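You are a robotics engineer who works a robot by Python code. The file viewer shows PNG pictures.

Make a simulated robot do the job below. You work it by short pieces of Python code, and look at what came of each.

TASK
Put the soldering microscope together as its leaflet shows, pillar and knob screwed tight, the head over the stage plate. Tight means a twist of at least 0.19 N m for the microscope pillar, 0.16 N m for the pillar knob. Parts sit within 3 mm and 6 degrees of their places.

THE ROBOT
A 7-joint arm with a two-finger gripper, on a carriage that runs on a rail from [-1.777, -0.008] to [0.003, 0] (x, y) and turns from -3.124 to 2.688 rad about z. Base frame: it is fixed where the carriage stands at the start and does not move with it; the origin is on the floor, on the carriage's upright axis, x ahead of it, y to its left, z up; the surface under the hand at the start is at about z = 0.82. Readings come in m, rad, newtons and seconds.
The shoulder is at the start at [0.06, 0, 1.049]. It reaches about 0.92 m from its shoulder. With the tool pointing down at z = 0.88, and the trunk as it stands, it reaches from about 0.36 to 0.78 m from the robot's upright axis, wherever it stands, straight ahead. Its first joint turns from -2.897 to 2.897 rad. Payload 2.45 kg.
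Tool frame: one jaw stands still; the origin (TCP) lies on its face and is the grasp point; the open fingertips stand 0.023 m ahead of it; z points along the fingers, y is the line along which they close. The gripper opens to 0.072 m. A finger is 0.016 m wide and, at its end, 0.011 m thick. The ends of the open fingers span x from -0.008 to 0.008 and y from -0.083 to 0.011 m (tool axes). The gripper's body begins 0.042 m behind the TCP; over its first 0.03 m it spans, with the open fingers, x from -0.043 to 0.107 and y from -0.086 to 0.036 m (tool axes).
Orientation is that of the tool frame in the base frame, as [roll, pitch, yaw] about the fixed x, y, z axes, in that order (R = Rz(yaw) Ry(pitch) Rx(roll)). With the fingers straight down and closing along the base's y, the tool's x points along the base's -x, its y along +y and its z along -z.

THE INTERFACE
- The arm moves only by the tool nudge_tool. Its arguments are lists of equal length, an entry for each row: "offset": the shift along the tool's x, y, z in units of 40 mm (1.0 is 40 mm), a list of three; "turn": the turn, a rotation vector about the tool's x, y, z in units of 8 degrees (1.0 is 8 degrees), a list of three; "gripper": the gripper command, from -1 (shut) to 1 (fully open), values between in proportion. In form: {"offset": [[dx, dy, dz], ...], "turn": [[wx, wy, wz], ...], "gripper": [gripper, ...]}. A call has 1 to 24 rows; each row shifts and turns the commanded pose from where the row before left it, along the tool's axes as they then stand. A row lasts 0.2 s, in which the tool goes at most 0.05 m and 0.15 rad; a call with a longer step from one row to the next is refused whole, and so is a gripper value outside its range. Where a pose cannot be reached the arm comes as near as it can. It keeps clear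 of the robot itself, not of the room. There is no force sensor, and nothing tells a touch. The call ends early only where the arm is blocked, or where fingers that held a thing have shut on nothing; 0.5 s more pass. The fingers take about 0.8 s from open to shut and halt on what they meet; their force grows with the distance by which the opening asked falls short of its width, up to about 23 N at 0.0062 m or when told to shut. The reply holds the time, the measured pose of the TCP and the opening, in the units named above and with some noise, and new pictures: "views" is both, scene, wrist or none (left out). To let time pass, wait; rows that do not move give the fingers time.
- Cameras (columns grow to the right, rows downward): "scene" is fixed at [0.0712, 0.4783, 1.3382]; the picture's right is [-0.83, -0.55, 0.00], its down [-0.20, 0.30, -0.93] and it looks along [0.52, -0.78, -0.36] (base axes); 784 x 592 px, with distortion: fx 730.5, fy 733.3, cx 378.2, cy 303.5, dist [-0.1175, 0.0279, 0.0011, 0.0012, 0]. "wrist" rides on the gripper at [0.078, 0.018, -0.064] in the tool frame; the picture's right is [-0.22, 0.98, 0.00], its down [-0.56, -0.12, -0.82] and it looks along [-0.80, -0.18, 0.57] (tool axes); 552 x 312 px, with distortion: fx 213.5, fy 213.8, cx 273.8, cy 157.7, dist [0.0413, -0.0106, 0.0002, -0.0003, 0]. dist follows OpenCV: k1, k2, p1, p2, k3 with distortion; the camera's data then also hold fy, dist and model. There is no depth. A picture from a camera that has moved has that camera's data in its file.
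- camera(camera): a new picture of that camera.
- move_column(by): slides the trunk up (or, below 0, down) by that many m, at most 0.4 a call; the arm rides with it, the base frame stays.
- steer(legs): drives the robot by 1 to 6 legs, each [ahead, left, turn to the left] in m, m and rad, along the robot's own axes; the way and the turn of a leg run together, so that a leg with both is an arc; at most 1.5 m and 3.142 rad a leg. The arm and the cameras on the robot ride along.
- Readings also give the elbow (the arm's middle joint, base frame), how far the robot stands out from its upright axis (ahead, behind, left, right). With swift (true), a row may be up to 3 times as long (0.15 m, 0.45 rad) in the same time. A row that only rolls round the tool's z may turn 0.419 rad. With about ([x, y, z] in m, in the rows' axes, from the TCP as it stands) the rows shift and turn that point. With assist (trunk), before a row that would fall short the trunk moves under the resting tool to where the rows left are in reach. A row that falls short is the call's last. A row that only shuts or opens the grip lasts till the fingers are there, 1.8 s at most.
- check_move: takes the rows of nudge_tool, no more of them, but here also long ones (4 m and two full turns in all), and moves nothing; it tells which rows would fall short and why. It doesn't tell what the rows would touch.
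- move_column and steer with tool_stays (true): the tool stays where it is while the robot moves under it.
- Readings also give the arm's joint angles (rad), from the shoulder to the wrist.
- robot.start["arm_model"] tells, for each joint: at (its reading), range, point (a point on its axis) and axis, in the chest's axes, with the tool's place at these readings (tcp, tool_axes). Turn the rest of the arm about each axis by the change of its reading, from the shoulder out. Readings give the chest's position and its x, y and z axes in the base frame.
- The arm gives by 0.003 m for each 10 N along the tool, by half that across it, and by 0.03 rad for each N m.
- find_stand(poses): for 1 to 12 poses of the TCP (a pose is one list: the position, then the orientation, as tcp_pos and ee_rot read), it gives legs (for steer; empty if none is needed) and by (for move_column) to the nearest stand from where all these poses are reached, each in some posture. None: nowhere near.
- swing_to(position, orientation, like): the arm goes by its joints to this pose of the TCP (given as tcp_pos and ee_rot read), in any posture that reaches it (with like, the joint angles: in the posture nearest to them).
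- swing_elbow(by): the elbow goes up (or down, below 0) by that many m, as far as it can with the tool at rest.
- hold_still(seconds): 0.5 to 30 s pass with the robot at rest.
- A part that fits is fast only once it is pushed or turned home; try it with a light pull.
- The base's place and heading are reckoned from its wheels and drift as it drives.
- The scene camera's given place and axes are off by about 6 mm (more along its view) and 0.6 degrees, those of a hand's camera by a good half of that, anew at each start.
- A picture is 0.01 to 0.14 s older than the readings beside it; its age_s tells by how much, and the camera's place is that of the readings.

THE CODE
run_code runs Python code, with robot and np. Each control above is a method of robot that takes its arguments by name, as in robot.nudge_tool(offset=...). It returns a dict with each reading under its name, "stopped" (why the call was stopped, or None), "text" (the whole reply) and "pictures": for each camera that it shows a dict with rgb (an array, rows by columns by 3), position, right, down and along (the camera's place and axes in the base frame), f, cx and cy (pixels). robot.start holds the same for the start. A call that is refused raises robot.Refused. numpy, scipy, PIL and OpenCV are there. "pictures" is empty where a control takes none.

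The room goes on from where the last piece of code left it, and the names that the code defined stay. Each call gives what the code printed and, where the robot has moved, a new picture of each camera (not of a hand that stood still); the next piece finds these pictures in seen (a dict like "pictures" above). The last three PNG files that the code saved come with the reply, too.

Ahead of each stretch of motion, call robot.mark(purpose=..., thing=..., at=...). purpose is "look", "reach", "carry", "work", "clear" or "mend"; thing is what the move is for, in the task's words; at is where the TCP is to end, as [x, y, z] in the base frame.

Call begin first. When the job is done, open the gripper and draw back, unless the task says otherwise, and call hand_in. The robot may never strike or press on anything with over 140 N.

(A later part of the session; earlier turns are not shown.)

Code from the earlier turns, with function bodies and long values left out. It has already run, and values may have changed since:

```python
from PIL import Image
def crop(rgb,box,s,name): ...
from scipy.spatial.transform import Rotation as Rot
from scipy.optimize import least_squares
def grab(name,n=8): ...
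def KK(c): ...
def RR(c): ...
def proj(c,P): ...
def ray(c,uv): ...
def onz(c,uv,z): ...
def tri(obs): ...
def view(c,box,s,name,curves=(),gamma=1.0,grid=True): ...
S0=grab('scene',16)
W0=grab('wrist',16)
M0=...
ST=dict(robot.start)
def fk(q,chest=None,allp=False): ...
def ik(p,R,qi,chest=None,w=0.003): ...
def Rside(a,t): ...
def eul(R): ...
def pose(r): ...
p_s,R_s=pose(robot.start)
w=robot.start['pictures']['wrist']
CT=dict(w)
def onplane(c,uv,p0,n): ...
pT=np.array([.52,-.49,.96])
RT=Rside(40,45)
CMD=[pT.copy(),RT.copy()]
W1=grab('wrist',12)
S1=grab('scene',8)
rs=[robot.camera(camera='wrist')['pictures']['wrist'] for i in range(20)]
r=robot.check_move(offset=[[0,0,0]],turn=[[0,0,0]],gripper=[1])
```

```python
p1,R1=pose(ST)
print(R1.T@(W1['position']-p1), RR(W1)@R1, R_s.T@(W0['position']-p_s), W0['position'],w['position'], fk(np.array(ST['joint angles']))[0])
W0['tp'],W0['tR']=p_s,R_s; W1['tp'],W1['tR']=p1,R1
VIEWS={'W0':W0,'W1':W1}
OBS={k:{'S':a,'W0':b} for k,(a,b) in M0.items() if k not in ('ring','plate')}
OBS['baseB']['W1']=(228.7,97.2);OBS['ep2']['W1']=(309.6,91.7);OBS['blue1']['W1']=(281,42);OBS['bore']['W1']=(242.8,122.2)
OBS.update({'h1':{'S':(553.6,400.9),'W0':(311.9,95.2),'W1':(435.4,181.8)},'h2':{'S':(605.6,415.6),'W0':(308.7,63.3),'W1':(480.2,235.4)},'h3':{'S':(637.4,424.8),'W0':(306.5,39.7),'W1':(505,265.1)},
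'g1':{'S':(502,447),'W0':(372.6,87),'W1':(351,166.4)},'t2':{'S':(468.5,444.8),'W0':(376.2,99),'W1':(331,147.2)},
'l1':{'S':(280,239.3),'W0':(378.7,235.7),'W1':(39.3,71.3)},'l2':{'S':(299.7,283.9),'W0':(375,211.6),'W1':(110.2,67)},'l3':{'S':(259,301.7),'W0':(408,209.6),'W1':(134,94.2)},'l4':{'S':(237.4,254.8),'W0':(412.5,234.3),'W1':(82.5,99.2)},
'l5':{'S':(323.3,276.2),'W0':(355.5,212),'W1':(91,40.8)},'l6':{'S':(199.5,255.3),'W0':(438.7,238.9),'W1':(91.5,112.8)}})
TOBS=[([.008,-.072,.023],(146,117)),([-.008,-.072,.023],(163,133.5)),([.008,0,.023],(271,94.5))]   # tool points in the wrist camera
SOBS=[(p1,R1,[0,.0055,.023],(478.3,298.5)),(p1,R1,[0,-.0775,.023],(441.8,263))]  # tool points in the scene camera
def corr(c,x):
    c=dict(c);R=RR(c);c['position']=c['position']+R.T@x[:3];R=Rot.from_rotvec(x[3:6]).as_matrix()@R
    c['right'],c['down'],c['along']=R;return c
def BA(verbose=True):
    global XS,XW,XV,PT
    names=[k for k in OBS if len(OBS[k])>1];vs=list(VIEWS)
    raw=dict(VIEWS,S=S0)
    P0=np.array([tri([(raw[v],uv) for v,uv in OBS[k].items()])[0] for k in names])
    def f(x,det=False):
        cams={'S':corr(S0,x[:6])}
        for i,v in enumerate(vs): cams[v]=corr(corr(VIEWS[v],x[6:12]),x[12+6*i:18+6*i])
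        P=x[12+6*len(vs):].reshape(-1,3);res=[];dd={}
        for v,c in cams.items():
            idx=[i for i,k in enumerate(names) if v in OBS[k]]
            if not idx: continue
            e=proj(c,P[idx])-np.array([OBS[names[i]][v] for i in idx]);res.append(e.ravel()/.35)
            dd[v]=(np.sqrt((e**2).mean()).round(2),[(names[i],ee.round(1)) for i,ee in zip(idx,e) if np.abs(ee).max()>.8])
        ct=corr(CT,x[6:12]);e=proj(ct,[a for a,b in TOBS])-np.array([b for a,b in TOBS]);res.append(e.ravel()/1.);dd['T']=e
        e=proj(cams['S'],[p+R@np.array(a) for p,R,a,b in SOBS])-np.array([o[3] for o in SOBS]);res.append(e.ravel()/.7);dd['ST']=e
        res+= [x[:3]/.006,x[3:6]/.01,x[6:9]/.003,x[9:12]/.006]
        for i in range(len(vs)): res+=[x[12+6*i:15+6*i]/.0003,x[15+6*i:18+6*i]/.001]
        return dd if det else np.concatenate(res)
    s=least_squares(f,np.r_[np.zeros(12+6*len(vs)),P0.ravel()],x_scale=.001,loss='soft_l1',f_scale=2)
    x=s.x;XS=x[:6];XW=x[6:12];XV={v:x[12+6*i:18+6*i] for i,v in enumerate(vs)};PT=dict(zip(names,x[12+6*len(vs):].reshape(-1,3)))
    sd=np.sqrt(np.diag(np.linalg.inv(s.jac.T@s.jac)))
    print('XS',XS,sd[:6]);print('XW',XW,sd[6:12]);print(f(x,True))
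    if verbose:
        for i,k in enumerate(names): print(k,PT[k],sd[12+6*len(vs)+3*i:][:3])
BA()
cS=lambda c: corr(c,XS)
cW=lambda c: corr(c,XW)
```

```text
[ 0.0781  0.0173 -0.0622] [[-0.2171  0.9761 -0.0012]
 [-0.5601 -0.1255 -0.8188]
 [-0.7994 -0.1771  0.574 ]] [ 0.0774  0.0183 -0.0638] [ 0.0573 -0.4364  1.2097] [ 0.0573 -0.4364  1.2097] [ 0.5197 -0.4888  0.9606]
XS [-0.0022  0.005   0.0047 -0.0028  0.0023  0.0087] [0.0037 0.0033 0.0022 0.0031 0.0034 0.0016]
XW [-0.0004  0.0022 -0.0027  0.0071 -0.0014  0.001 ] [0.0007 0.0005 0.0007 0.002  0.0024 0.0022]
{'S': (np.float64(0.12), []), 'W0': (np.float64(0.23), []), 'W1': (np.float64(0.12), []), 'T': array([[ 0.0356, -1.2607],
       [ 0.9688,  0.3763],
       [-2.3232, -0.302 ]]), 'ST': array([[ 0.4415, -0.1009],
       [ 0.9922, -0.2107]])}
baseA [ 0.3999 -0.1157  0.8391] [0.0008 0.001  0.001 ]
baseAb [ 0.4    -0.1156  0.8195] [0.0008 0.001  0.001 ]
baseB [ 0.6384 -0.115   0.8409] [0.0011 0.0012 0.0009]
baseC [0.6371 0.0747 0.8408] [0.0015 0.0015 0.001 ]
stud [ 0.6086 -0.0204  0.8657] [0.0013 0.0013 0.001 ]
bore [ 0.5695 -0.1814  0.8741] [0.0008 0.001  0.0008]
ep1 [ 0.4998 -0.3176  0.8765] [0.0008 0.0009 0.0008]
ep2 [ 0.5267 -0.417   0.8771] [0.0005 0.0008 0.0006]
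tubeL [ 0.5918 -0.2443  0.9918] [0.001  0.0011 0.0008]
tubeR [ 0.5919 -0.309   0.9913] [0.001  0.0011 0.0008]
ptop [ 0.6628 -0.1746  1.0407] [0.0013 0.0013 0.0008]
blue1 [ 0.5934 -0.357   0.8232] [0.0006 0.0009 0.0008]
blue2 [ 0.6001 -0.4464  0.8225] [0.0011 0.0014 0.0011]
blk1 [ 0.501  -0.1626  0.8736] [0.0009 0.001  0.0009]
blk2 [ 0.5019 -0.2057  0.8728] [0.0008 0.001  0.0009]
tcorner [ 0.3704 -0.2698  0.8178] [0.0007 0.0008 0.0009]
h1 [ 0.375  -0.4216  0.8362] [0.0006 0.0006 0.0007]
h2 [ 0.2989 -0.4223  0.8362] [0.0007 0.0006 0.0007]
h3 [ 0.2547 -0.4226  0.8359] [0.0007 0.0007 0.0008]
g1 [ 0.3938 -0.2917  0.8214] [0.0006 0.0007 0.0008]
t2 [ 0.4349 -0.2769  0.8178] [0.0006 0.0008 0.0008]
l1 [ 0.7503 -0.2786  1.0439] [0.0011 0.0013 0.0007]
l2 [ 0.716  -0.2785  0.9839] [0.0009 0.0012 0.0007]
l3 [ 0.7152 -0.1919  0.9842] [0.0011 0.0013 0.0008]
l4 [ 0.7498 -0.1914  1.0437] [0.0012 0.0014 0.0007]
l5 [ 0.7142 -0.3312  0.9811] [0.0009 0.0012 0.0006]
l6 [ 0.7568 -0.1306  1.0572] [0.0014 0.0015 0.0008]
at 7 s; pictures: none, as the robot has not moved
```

```python
from scipy.ndimage import map_coordinates, gaussian_filter
print(RT.T@(W1['position']-pT), RR(W1)@RT)
def circ(c,r,n=(0,0,1),N=72,a0=0,a1=360):
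    n=np.array(n,float);n/=np.linalg.norm(n)
    u=np.array([1.,0,0]) if abs(n[0])<.95 else np.array([0,0,1.]);u=u-n*(u@n);u/=np.linalg.norm(u);v=np.cross(n,u)
    a=np.radians(np.linspace(a0,a1,N,endpoint=(a1-a0)<360));return np.array(c)+r*(np.outer(np.cos(a),u)+np.outer(np.sin(a),v))
def seg(a,b,N=15): return np.linspace(np.array(a,float),np.array(b,float),N)
def sil(c,p,n,r,t0,t1,side,N=15):
    n=np.array(n,float);n/=np.linalg.norm(n);p=np.array(p,float)
    d=c['position']-p;d-=n*(d@n);D=np.linalg.norm(d);d/=D;e=np.cross(n,d)
    o=r*(d*r/D+side*e*np.sqrt(1-(r/D)**2));return seg(p+o+n*t0,p+o+n*t1,N)
def az(c,p): d=c['position']-np.array(p);return np.degrees(np.arctan2(d[1],d[0]))
def edges(c,P,rng,minc=4):
    q=proj(c,P);t=np.gradient(q,axis=0);t/=np.linalg.norm(t,axis=1)[:,None]+1e-9;n=np.stack([-t[:,1],t[:,0]],1)
    s=np.arange(-rng-1,rng+1.01,.2);pts=q[:,None]+s[None,:,None]*n[:,None]
    im=c['rgb'].astype(float)
    v=np.stack([map_coordinates(gaussian_filter(im[...,k],.5),[pts[...,1],pts[...,0]],order=3,mode='nearest') for k in range(3)],-1)
    g=np.linalg.norm(np.gradient(v,.2,axis=1),axis=2)[:,5:-5];s=s[5:-5];i=g.argmax(1)
    H,Wd=im.shape[:2]
    ok=(i>0)&(i<len(s)-1)&(g.max(1)>minc)&(q[:,0]>2)&(q[:,1]>3)&(q[:,0]<Wd-3)&(q[:,1]<H-3)
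    if 'mask' in c: ok&=~c['mask'][np.clip(q[:,1].round().astype(int),0,H-1),np.clip(q[:,0].round().astype(int),0,Wd-1)]
    return q+n*s[i][:,None],n,ok
def fit(model,x0,rngs=(3,2,1.5,1.2),prior=None,minc=4):
    x=np.array(x0,float)
    for rg in rngs:
        E=[edges(c,P,rg,minc) for c,P in model(x)]
        def f(x,det=False):
            rs=[(((proj(c,P)-e)*n).sum(1))[ok] for (c,P),(e,n,ok) in zip(model(x),E)]
            if det: return rs
            return np.concatenate(rs+([prior(x)] if prior else []))
        s=least_squares(f,x,loss='soft_l1',f_scale=.3,x_scale=.001);x=s.x
    print('fit',x,'| rms',[(len(r),round(float(np.sqrt((r**2).mean())),2)) if len(r) else None for r in f(x,True)])
    return x
Sc=cS(S0);W0c=corr(cW(W0),XV['W0']);W1c=corr(cW(W1),XV['W1'])
def m(x):
    c=x[:3];b=c-[0,0,x[4]];a=az(Sc,c);a0=az(W0c,c)
    return [(Sc,circ(c,x[3],a0=a+95,a1=a+235,N=30)),(Sc,circ(b,x[3],a0=a+10,a1=a+80,N=15)),(W0c,circ(c,x[3],a0=a0+100,a1=a0+260,N=20)),(W1c,circ(c,x[3],a0=60,a1=170,N=30))]
xp=fit(m,[.64,-.399,.836,.0475,.005])
view(Sc,(350,335,435,395),12,'a.png',[P for c,P in m(xp) if c is Sc],gamma=.6)
view(W1c,(220,0,310,50),12,'b.png',[P for c,P in m(xp) if c is W1c],gamma=.6)
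```

```text
[ 0.0785  0.0166 -0.061 ] [[-0.2125  0.9772  0.0006]
 [-0.5592 -0.1211 -0.8202]
 [-0.8014 -0.1746  0.5721]]
fit [ 0.6405 -0.3989  0.8383  0.0468  0.0124] | rms [(30, 0.13), (8, 0.5), (20, 0.14), (28, 0.16)]
at 7 s; pictures: a.png, b.png
```

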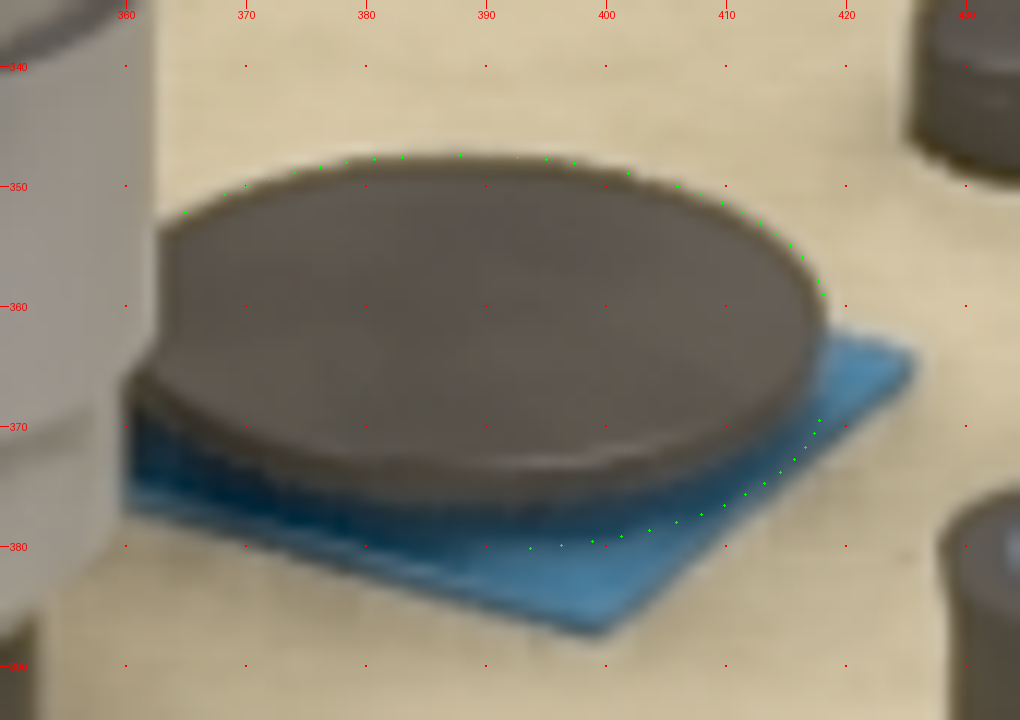

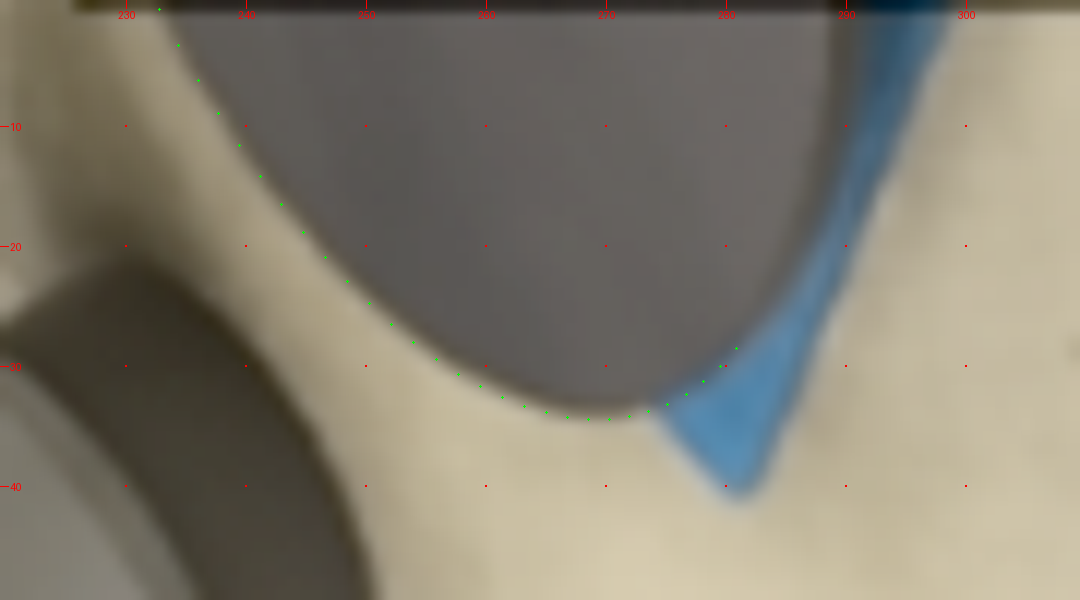

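```python
print(W1['position'],robot.camera(camera='wrist')['pictures']['wrist']['position'])
for i in range(4):
    r=robot.hold_still(seconds=.5);c=robot.camera(camera='wrist')['pictures']['wrist'];p,R=pose(r)
    print(p,r['ee_rot'],r['opening'],c['position'],R.T@(c['position']-p),Rot.from_matrix((RR(c).T@RR(CT)).T@RT).as_rotvec(),r['joint angles'],r['chest position'])
```

```text
[ 0.5284 -0.5854  0.9914] [ 0.5284 -0.5854  0.9914]
[ 0.5207 -0.4895  0.9596] [-2.358, -0.004, -0.869] 0.072 [ 0.5282 -0.5854  0.9916] [ 0.0782  0.0174 -0.0621] [-0.0024  0.0017  0.0061] [1.1, 1.08, 0.218, 1.002, 0.197, 1.477, 2.335] [-0.0005, 0.0007, 1.0503]
[ 0.5207 -0.4895  0.9596] [-2.357, -0.006, -0.867] 0.072 [ 0.5282 -0.5854  0.9916] [ 0.0782  0.0176 -0.0621] [-0.0024  0.0017  0.0062] [1.1, 1.08, 0.218, 1.002, 0.197, 1.477, 2.335] [-0.0005, 0.0007, 1.0503]
[ 0.5207 -0.4895  0.9596] [-2.357, -0.006, -0.867] 0.072 [ 0.5282 -0.5854  0.9916] [ 0.0782  0.0176 -0.0621] [-0.0024  0.0017  0.0062] [1.1, 1.08, 0.218, 1.002, 0.197, 1.477, 2.335] [-0.0005, 0.0007, 1.0503]
[ 0.5207 -0.4895  0.9596] [-2.357, -0.006, -0.867] 0.072 [ 0.5282 -0.5854  0.9916] [ 0.0782  0.0176 -0.0621] [-0.0024  0.0017  0.0062] [1.1, 1.08, 0.218, 1.002, 0.197, 1.477, 2.335] [-0.0005, 0.0007, 1.0503]
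at 9 s; pictures: scene, wrist
```

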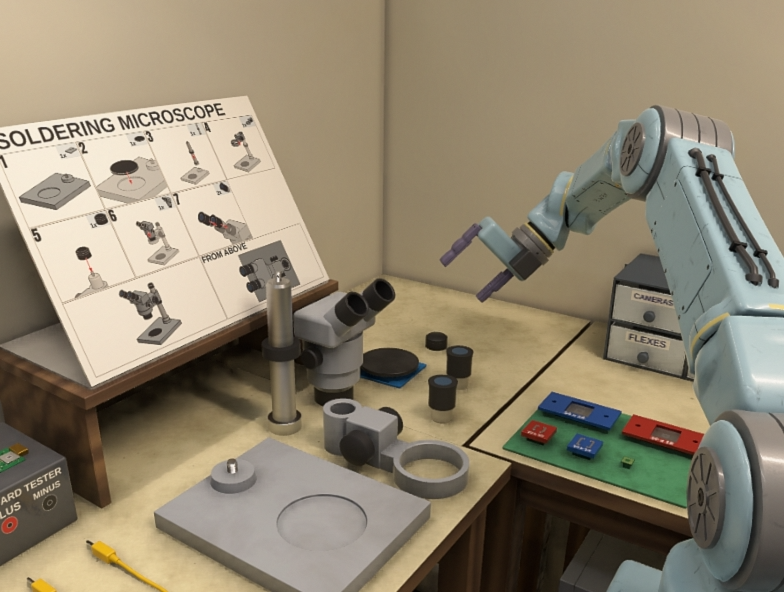

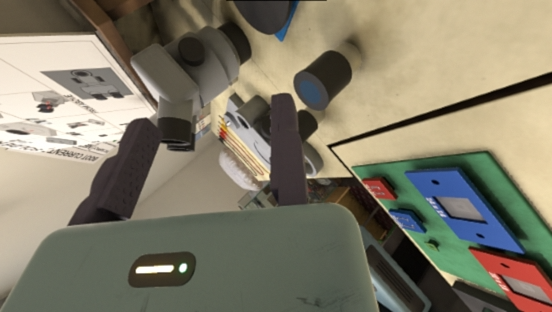

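```python
from scipy.spatial.transform import Slerp
from scipy.interpolate import PchipInterpolator
GR=[0.072]
g2c=lambda o: float(np.clip(o/0.072*2-1,-1,1))
def rows_of(poses):
    p,R=CMD;off=[];tr=[]
    for pp,Rr in poses:
        off.append((R.T@(pp-p)/.04).tolist());tr.append((Rot.from_matrix(R.T@Rr).as_rotvec()/np.radians(8)).tolist());p,R=pp,Rr
    return off,tr
def report(r):
    p,R=pose(r);print('stop',r['stopped'],'| p',p,'err mm',((p-CMD[0])*1e3).round(1),'rot err',Rot.from_matrix(R@CMD[1].T).as_rotvec(),'open',r['opening'],'\n q',r['joint angles'],'chest',r['chest position'][2],'t',r['clock'])
def send(poses,gs=None,**kw):
    off,tr=rows_of(poses)
    gs=[GR[0]]*len(poses) if gs is None else list(gs)
    r=robot.nudge_tool(offset=off,turn=tr,gripper=[g2c(g) for g in gs],**kw)
    CMD[0],CMD[1]=poses[-1][0].copy(),poses[-1][1].copy();GR[0]=gs[-1];ST.update(r);report(r)
    if r['stopped'] or 'short' in r['text']: print(r['text'])
    return r
def path(wps,v=.035,w=.11,n=None,ease=True):
    P=np.array([CMD[0]]+[np.array(a,float) for a,b in wps]);Rs=Rot.from_matrix([CMD[1]]+[b for a,b in wps])
    d=np.maximum(np.linalg.norm(np.diff(P,axis=0),axis=1)/v,(Rs[:-1].inv()*Rs[1:]).magnitude()/w)+1e-6
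    s=np.r_[0,np.cumsum(d)]
    if n is None: n=max(2,int(np.ceil(s[-1]))+1)
    u=np.ones(n)
    if ease and n>=4: u[0]=.5;u[-1]=.4;u[-2]=.85
    u=np.clip(np.cumsum(u)/u.sum()*s[-1],0,s[-1])
    return list(zip(PchipInterpolator(s,P)(u),Slerp(s,Rs)(u).as_matrix()))
def check(poses):
    off,tr=rows_of(poses);t=robot.check_move(offset=off,turn=tr,gripper=[g2c(GR[0])]*len(off))['text'];return t
def go(wps,g=None,**kw):
    ps=path(wps,**kw);assert len(ps)<=24,len(ps)
    t=check(ps)
    if t!='every row is in reach': print(t);raise Exception('unreachable')
    return send(ps,None if g is None else [g]*len(ps))
def grip(o): return send([(CMD[0],CMD[1])],[o])
MOUNT=np.array([.078,.018,-.0636]);CT['position']=MOUNT.copy()
def wgrab(name=None,n=10):
    c=grab('wrist',n);p,R=pose(ST);Rc=RR(c).T@RR(CT);pc=c['position']-Rc@MOUNT
    c['tp']=(p+pc)/2;c['tR']=Rc;c['position']=c['tp']+Rc@MOUNT;c['cmd']=(CMD[0].copy(),CMD[1].copy());c['open']=ST['opening']
    print('cam-derived tcp err',((pc-CMD[0])*1e3).round(1),Rot.from_matrix(Rc@CMD[1].T).as_rotvec())
    if name: VIEWS[name]=c
    return c
for c in (W0,W1):
    Rc=RR(c).T@RR(CT);c['tp']=(c['tp']+c['position']-Rc@MOUNT)/2;c['tR']=Rc;c['position']=c['tp']+Rc@MOUNT
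PC=np.array([.6405,-.399,.832]);A1=52;d1=np.array([np.cos(np.radians(A1)),np.sin(np.radians(A1)),0])
Rg=Rside(A1,65);rim=PC-.047*d1
tip=rim-.014*d1+[0,0,.016]
ppre=tip-.023*Rg[:,2]
r=go([(ppre+[-.008,-.012,.05],Rg),(ppre,Rg)],g=.045,v=.025,w=.08)
W2=wgrab('W2');S2=grab('scene')
view(cW(W2),(120,0,420,200),4.5,'a.png',[circ(PC+[0,0,.006],.047),circ(PC,.047)],gamma=.6)
view(cS(S2),(345,250,505,400),8,'b.png',gamma=.7)
```

```text
stop None | p [ 0.5961 -0.4544  0.8699] err mm [-0.9  0.3  1.1] rot err [ 0.0029 -0.0048  0.0012] open 0.0449 
 q [0.829, 1.272, 0.058, 0.724, -0.019, 1.468, 2.417] chest 1.0503 t 11.1
cam-derived tcp err [1.5 0.5 0.8] [ 0.0045 -0.0074 -0.0009]
at 11 s; pictures: scene, wrist, a.png, b.png
```

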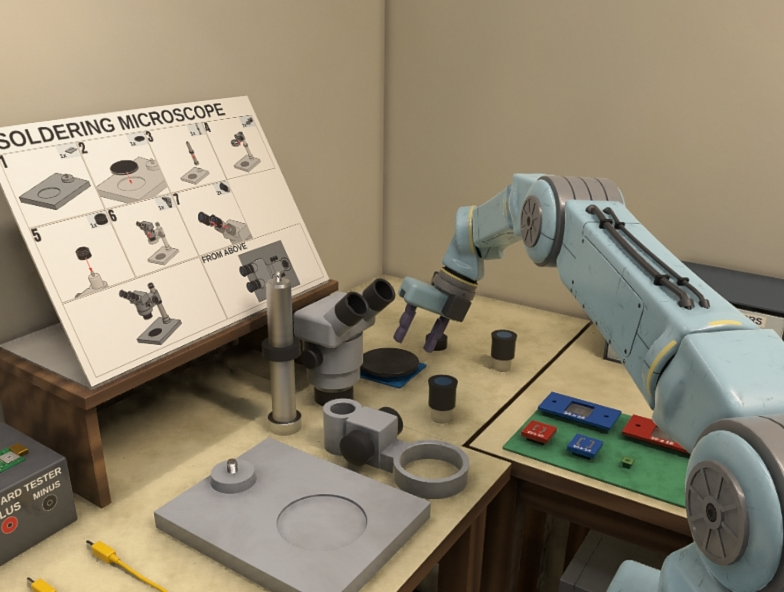

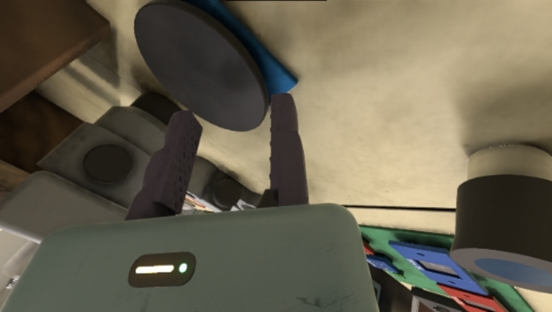

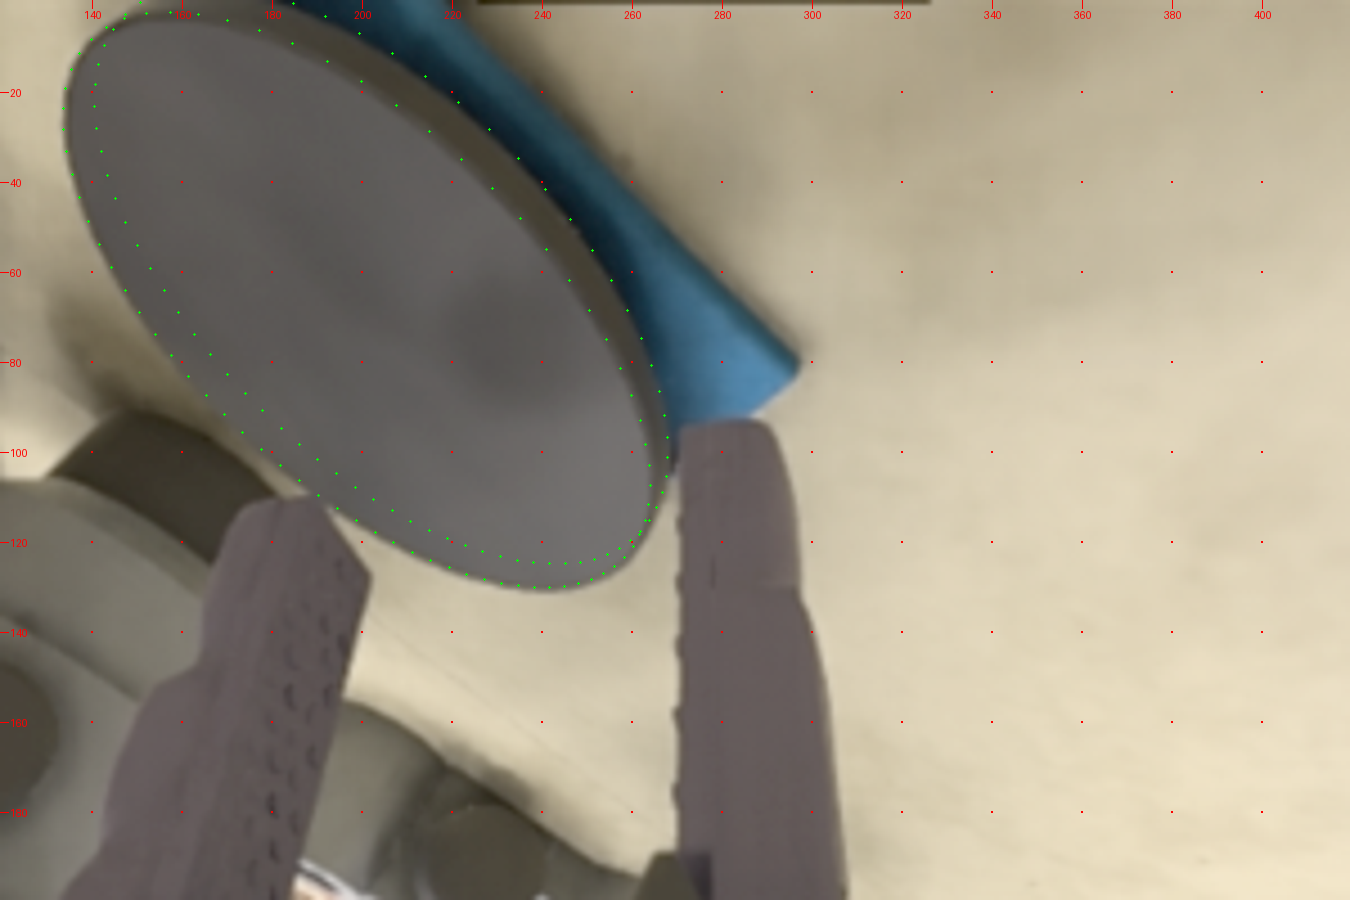

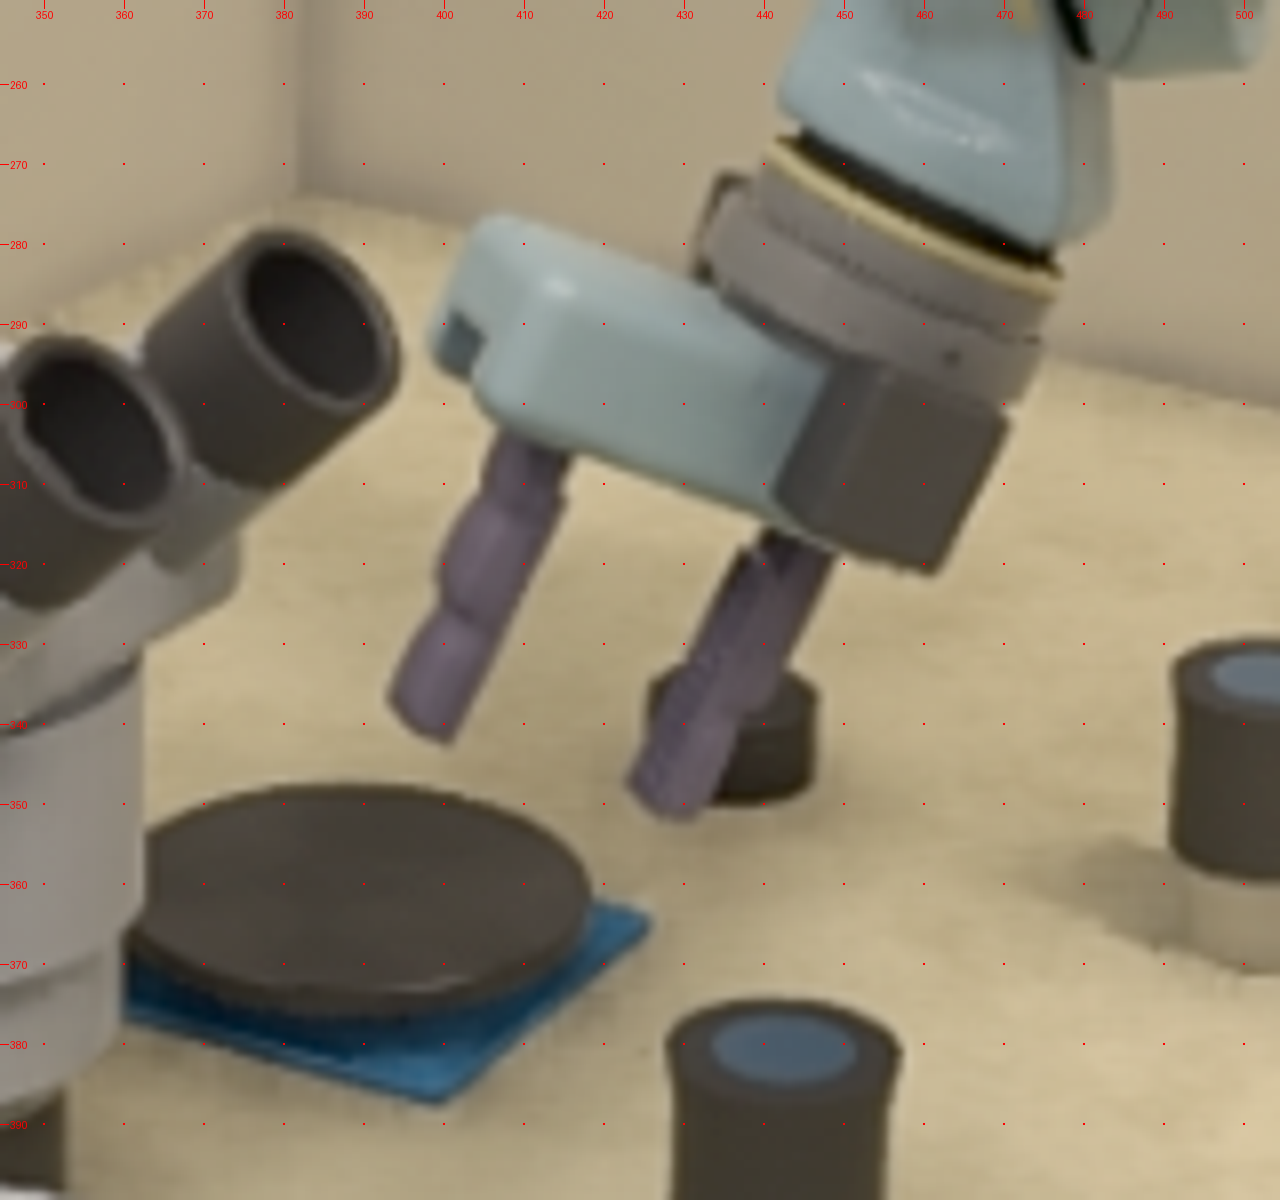

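```python
print('ep2 now',onz(cS(S2),(503,334),.877))
view(W2,(180,0,320,110),9,'a.png',gamma=.45)
dif=np.abs(S2['rgb'].astype(float)-S0['rgb'].astype(float)).max(2);Image.fromarray(np.clip(dif*4,0,255).astype(np.uint8)).save('b.png')
OBS['blue2']['W2']=(297.6,81.8)
SOBS+= [(W2['tp'],W2['tR'],[0,.0055,.023],(428,349.3)),(W2['tp'],W2['tR'],[0,-.0505,.023],(397.3,339.3))]
TOBS+=[([.008,-.045,.023],(189.5,109.3)),([-.008,-.045,.023],(202.5,127.5))]
import inspect
def BA(verbose=True,sp=.0007,sr=.0015):
    global XS,XW,XV,PT
    names=[k for k in OBS if len(OBS[k])>1];vs=[v for v in VIEWS if any(v in OBS[k] for k in names)]
    raw=dict(VIEWS,S=S0)
    P0=np.array([tri([(raw[v],uv) for v,uv in OBS[k].items()])[0] for k in names])
    def f(x,det=False):
        cams={'S':corr(S0,x[:6])}
        for i,v in enumerate(vs): cams[v]=corr(corr(VIEWS[v],x[6:12]),x[12+6*i:18+6*i])
        P=x[12+6*len(vs):].reshape(-1,3);res=[];dd={}
        for v,c in cams.items():
            idx=[i for i,k in enumerate(names) if v in OBS[k]]
            e=proj(c,P[idx])-np.array([OBS[names[i]][v] for i in idx]);res.append(e.ravel()/.35)
            dd[v]=(float(np.sqrt((e**2).mean()).round(2)),[(names[i],ee.round(1)) for i,ee in zip(idx,e) if np.abs(ee).max()>.8])
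        ct=corr(CT,x[6:12]);e=proj(ct,[a for a,b in TOBS])-np.array([b for a,b in TOBS]);res.append(e.ravel()/1.);dd['T']=e.round(1).tolist()
        e=proj(cams['S'],[p+R@np.array(a) for p,R,a,b in SOBS])-np.array([o[3] for o in SOBS]);res.append(e.ravel()/.8);dd['ST']=e.round(1).tolist()
        res+= [x[:3]/.006,x[3:6]/.01,x[6:9]/.003,x[9:12]/.006]
        for i in range(len(vs)): res+=[x[12+6*i:15+6*i]/sp,x[15+6*i:18+6*i]/sr]
        ib=[names.index(k) for k in ('baseA','baseB','baseC')];res.append(np.diff(P[ib,2])/.0004)
        return dd if det else np.concatenate(res)
    s=least_squares(f,np.r_[np.zeros(12+6*len(vs)),P0.ravel()],x_scale=.001,loss='soft_l1',f_scale=2)
    x=s.x;XS=x[:6];XW=x[6:12];XV={v:x[12+6*i:18+6*i] for i,v in enumerate(vs)};PT=dict(zip(names,x[12+6*len(vs):].reshape(-1,3)))
    sd=np.sqrt(np.diag(np.linalg.inv(s.jac.T@s.jac)))
    print('XS',XS,sd[:6]);print('XW',XW,sd[6:12]);print(f(x,True));print(XV)
    if verbose:
        for i,k in enumerate(names):
            if verbose is True or k in verbose: print(k,PT[k],sd[12+6*len(vs)+3*i:][:3])
BA(['baseA','baseAb','baseB','baseC','stud','blue1','blue2','tcorner','t2'])
cV=lambda n: corr(cW(VIEWS[n]),XV.get(n,np.zeros(6)))
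Sc=cS(S0);W0c,W1c,W2c=cV('W0'),cV('W1'),cV('W2')
def m(x):
    c=x[:3];b=c-[0,0,x[4]];a=az(Sc,c);a0=az(W0c,c);a2=az(W2c,c)
    return [(Sc,circ(c,x[3],a0=a+95,a1=a+235,N=30)),(W0c,circ(c,x[3],a0=a0+100,a1=a0+260,N=20)),(W1c,circ(c,x[3],a0=60,a1=170,N=15)),(W2c,circ(c,x[3],a0=a2+80,a1=a2+280,N=30)),(W2c,circ(c,x[3],a0=a2-60,a1=a2+40,N=20)),(W2c,circ(b,x[3],a0=a2-60,a1=a2+20,N=20))]
xp=fit(m,[.6405,-.399,.838,.047,.0055])
```

```text
ep2 now [ 0.4991 -0.5121  0.877 ]
XS [-0.0013  0.0032  0.0066 -0.0006  0.0025  0.0104] [0.0037 0.0031 0.0024 0.0027 0.0033 0.0017]
XW [-0.0003  0.0026 -0.0015  0.0053 -0.0016  0.0002] [0.0006 0.0005 0.0008 0.0021 0.0023 0.0022]
{'S': (0.13, []), 'W0': (0.23, []), 'W1': (0.1, []), 'W2': (0.06, []), 'T': [[-0.2, -0.9], [0.9, 0.9], [-1.7, -0.1], [0.0, -0.7], [1.2, 0.6]], 'ST': [[0.1, -0.3], [0.6, -0.5], [-1.1, 0.1], [-0.1, 0.0]]}
{'W0': array([ 0.0001,  0.0003, -0.0001,  0.0003, -0.0002,  0.0003]), 'W1': array([ 0.0004,  0.0003, -0.0002,  0.0003,  0.    , -0.0004]), 'W2': array([-0.0006, -0.0002, -0.    , -0.0001,  0.0003,  0.0001])}
baseA [ 0.399  -0.1164  0.8401] [0.001  0.0011 0.001 ]
baseAb [ 0.3992 -0.1164  0.82  ] [0.001  0.0011 0.0011]
baseB [ 0.6375 -0.1158  0.8404] [0.0011 0.0011 0.0009]
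baseC [0.636  0.0736 0.8406] [0.0016 0.0014 0.001 ]
stud [ 0.6075 -0.0213  0.8656] [0.0014 0.0013 0.0011]
blue1 [ 0.5923 -0.3571  0.8231] [0.0007 0.0009 0.0008]
blue2 [ 0.5986 -0.4462  0.8224] [0.0007 0.0009 0.0007]
tcorner [ 0.3697 -0.2702  0.8184] [0.0008 0.0009 0.001 ]
t2 [ 0.4341 -0.2774  0.8181] [0.0007 0.0008 0.0009]
fit [ 0.6399 -0.3981  0.8384  0.0469  0.0061] | rms [(30, 0.25), (20, 0.36), (14, 0.63), (27, 0.31), (18, 0.18), (19, 0.17)]
at 11 s; pictures: a.png, b.png
```

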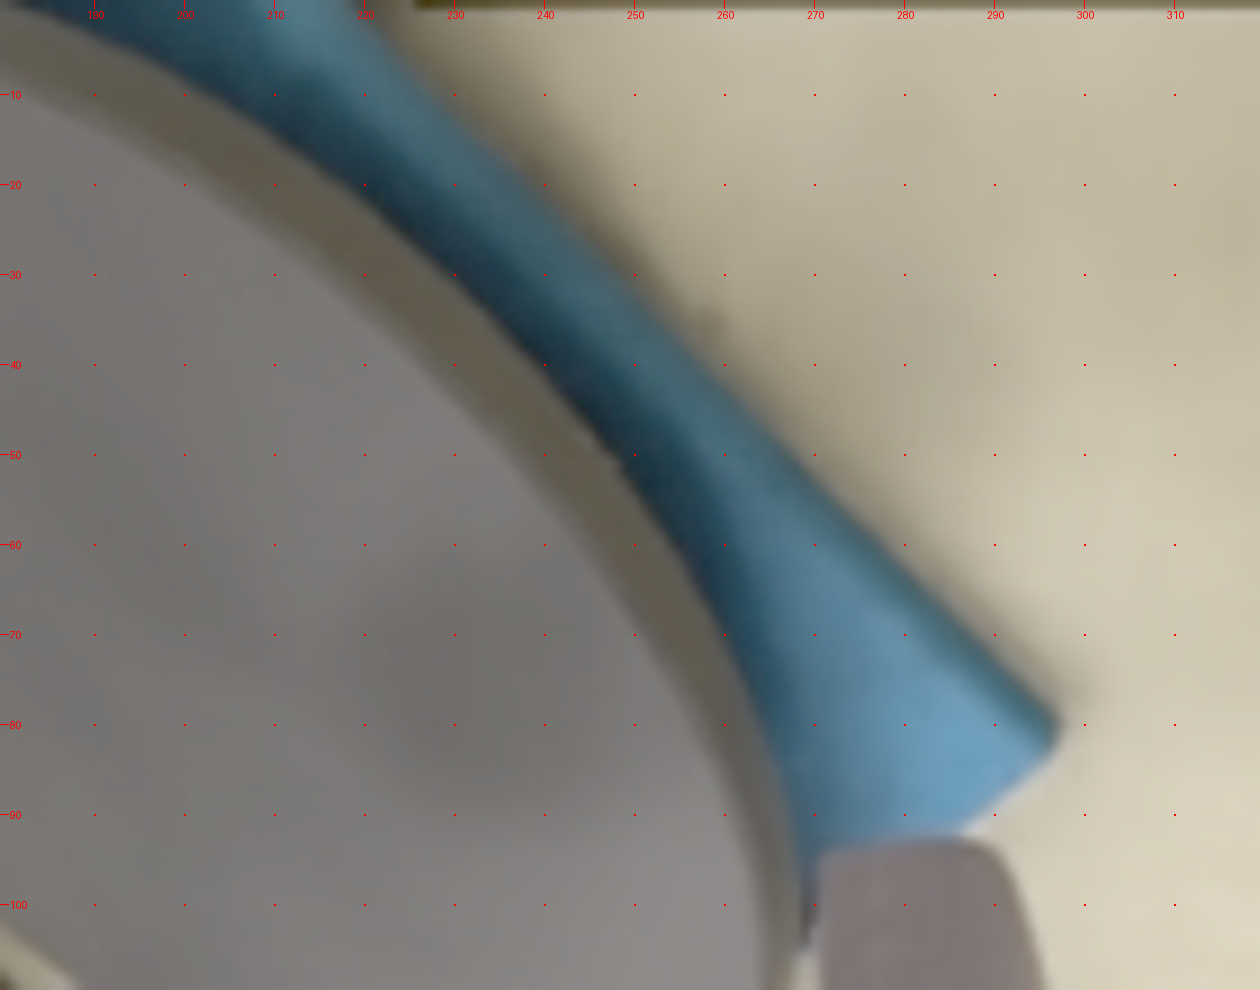

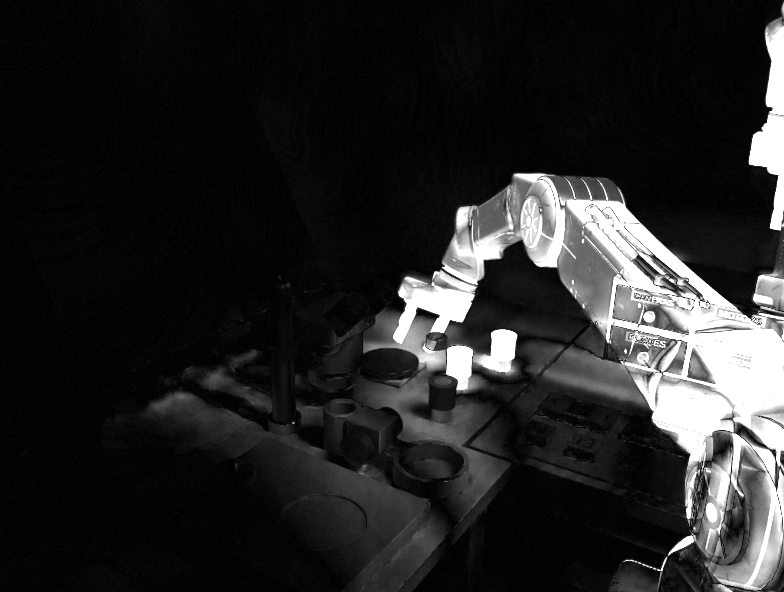

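```python
PC=np.array([.6401,-.3983,.8323]);rim=PC-.047*d1
T2P=lambda tip,R: np.array(tip)-.023*R[:,2]
tipg=rim+.0035*d1+[0,0,-.0066]
robot.mark(purpose='reach',thing='stage plate',at=T2P(tipg,Rg).tolist())
r=send([(T2P(rim-.009*d1+[0,0,.009],Rg),Rg),(T2P(rim-.003*d1+[0,0,-.001],Rg),Rg),(T2P(rim+.0005*d1+[0,0,-.0052],Rg),Rg),(T2P(tipg,Rg),Rg)],[.038]*4)
W3=wgrab('W3');S3=grab('scene')
view(cW(W3),(120,20,360,210),5.5,'a.png',[circ(PC+[0,0,.006],.047),circ(PC,.047)],gamma=.6)
view(cS(S3),(345,290,465,400),10,'b.png',gamma=.7)
```

```text
stop None | p [ 0.605  -0.4431  0.8504] err mm [-2.3 -2.9  3.9] rot err [-0.0111  0.0049 -0.0018] open 0.038 
 q [0.82, 1.29, 0.101, 0.742, -0.049, 1.405, 2.47] chest 1.0479 t 12.2
cam-derived tcp err [-1.4 -1.7  3.4] [-0.0062  0.0041 -0.0006]
at 12 s; pictures: scene, wrist, a.png, b.png
```

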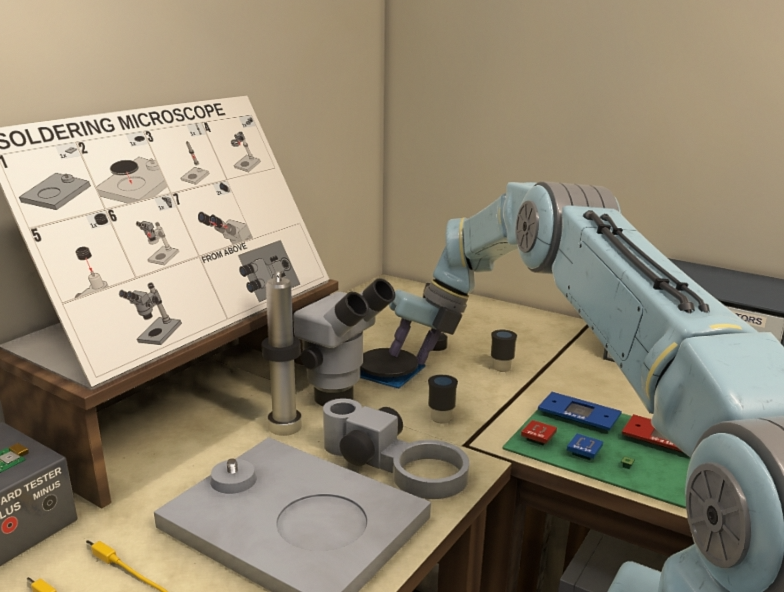

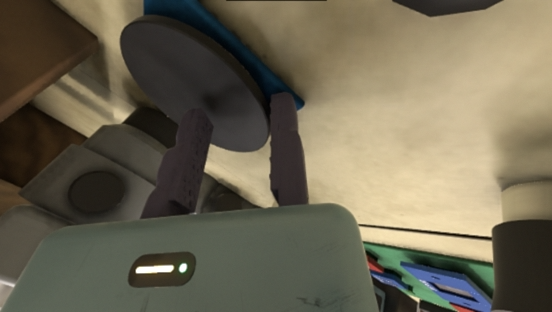

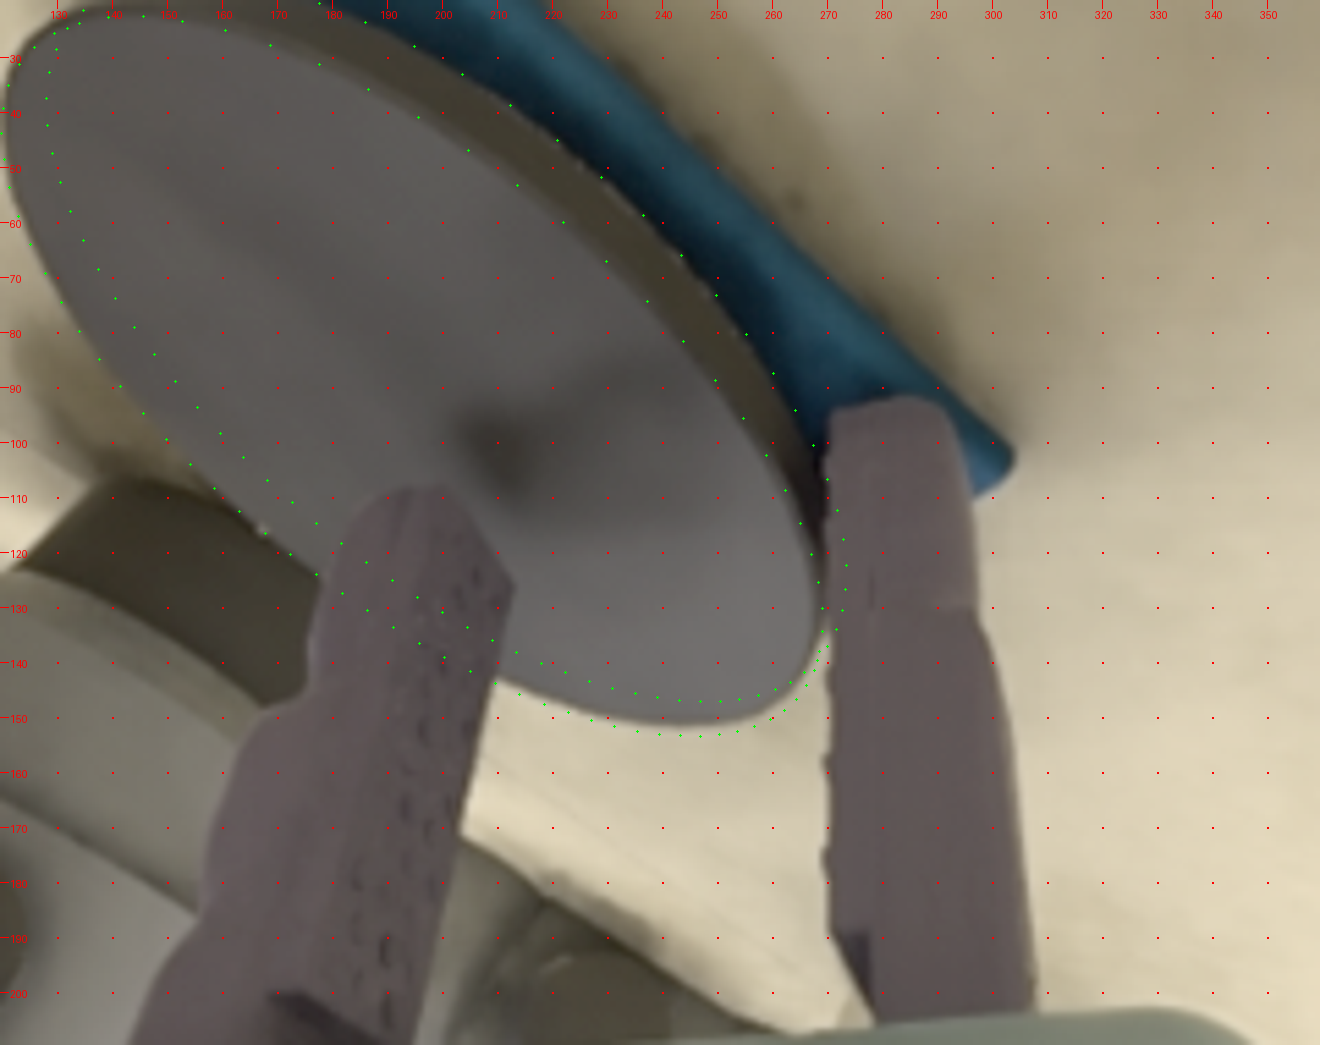

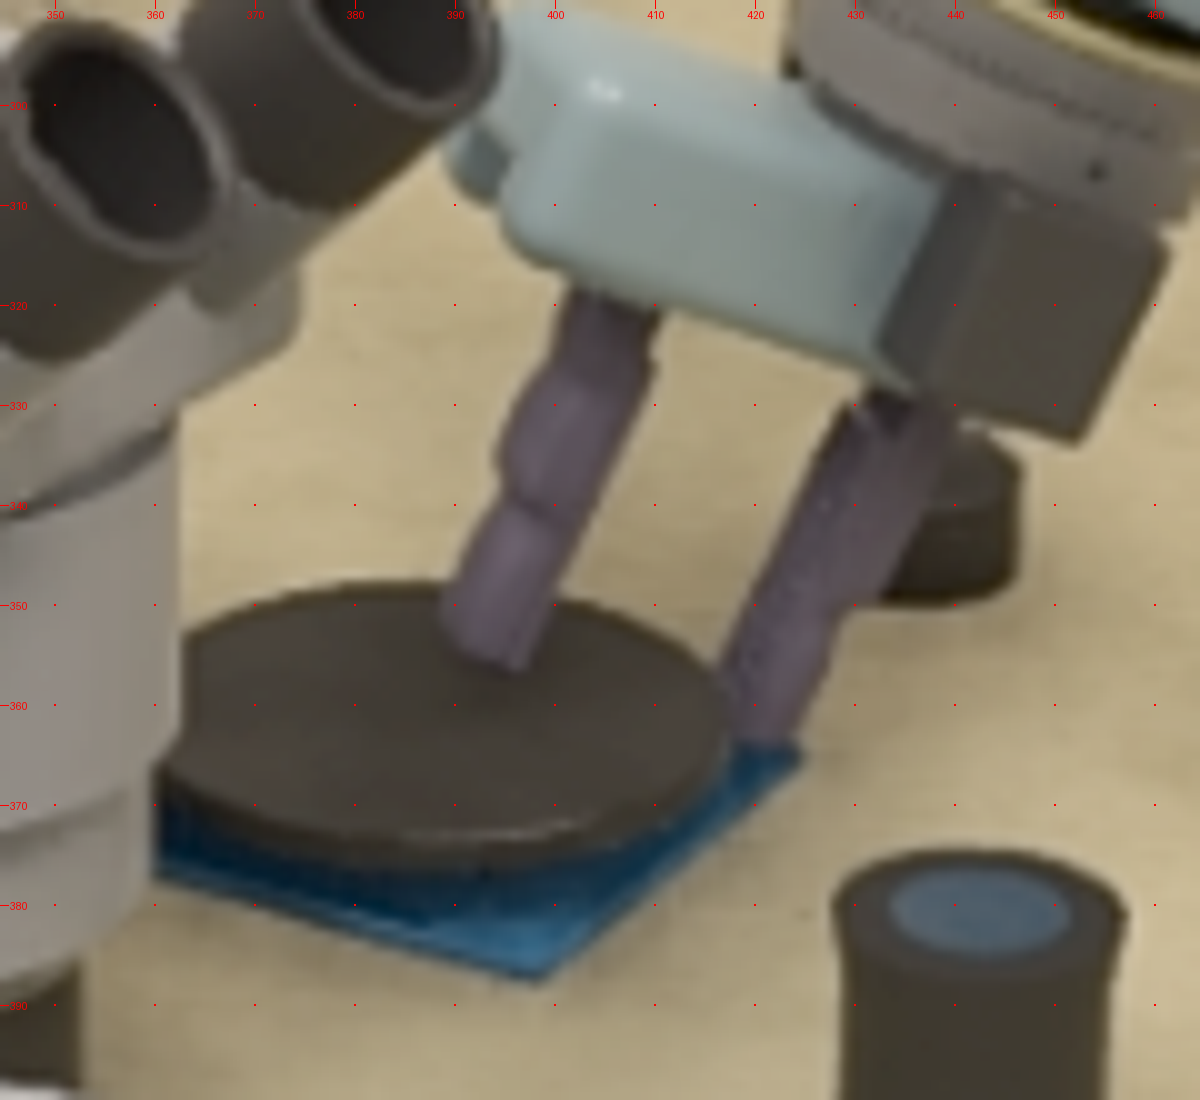

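```python
def tcam(c): 
    t=cW(CT);t['rgb']=c['rgb'];return t
W3c=cW(W3)
def m(x):
    c=x[:3];b=c-[0,0,.006];a2=az(W3c,c)
    return [(W3c,circ(c,.047,a0=a2+80,a1=a2+170,N=20)),(W3c,circ(c,.047,a0=a2+215,a1=a2+285,N=20)),(W3c,circ(c,.047,a0=a2-60,a1=a2+40,N=20)),(W3c,circ(b,.047,a0=a2-40,a1=a2+20,N=20))]
x3=fit(m,[.6405,-.398,.838])
rim3=x3-[0,0,.006]-.047*d1
print('rim in tool',W3['tR'].T@(rim3-W3['tp']), 'tip',W3['tp']+.023*W3['tR'][:,2])
for k,(a,b) in {'corner':((297.6,81),(304,103)),'speck':((257.5,35.5),(264,56))}.items(): print(k,tri([(W2c,a),(W3c,b)]))
for z in (.820,.822,.824):
    print(z,[onz(W2c,uv,z)[:2] for uv in [(220,2),(270,51),(295,77)]],[onz(W1c,uv,z)[:2] for uv in [(298,2),(283,39)]],[onz(Sc,uv,z)[:2] for uv in [(424,367),(402,386),(361,377.5)]])
a=Image.fromarray(S2['rgb']).crop((355,340,435,395)).resize((800,550),Image.BICUBIC);b=Image.fromarray(S3['rgb']).crop((355,340,435,395)).resize((800,550),Image.BICUBIC)
Image.fromarray(((np.vstack([a,b])/255.)**.55*255).astype(np.uint8)).save('a.png')
```

```text
fit [ 0.6409 -0.3969  0.8374] | rms [(19, 0.35), (20, 0.24), (18, 0.22), (18, 0.33)]
rim in tool [-0.0002 -0.002   0.0215] tip [ 0.6114 -0.435   0.8292]
corner (array([ 0.5955, -0.4362,  0.8115]), [array([-0.6,  0.3]), array([ 0.7, -0.3])])
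speck (array([ 0.6319, -0.4491,  0.8235]), [array([ 0.9, -0.6]), array([-1. ,  0.6])])
0.82 [array([ 0.6559, -0.4416]), array([ 0.6219, -0.4444]), array([ 0.6012, -0.4451])] [array([ 0.5963, -0.4104]), array([ 0.5931, -0.3593])] [array([ 0.5989, -0.4406]), array([ 0.5929, -0.3653]), array([ 0.66  , -0.3528])]
0.822 [array([ 0.6554, -0.4435]), array([ 0.622 , -0.4462]), array([ 0.6017, -0.4469])] [array([ 0.5955, -0.4124]), array([ 0.5923, -0.3619])] [array([ 0.5968, -0.4371]), array([ 0.5908, -0.362 ]), array([ 0.6577, -0.3496])]
0.824 [array([ 0.655 , -0.4453]), array([ 0.6222, -0.448 ]), array([ 0.6023, -0.4487])] [array([ 0.5947, -0.4144]), array([ 0.5915, -0.3645])] [array([ 0.5948, -0.4335]), array([ 0.5888, -0.3588]), array([ 0.6555, -0.3464])]
at 12 s; pictures: a.png
```

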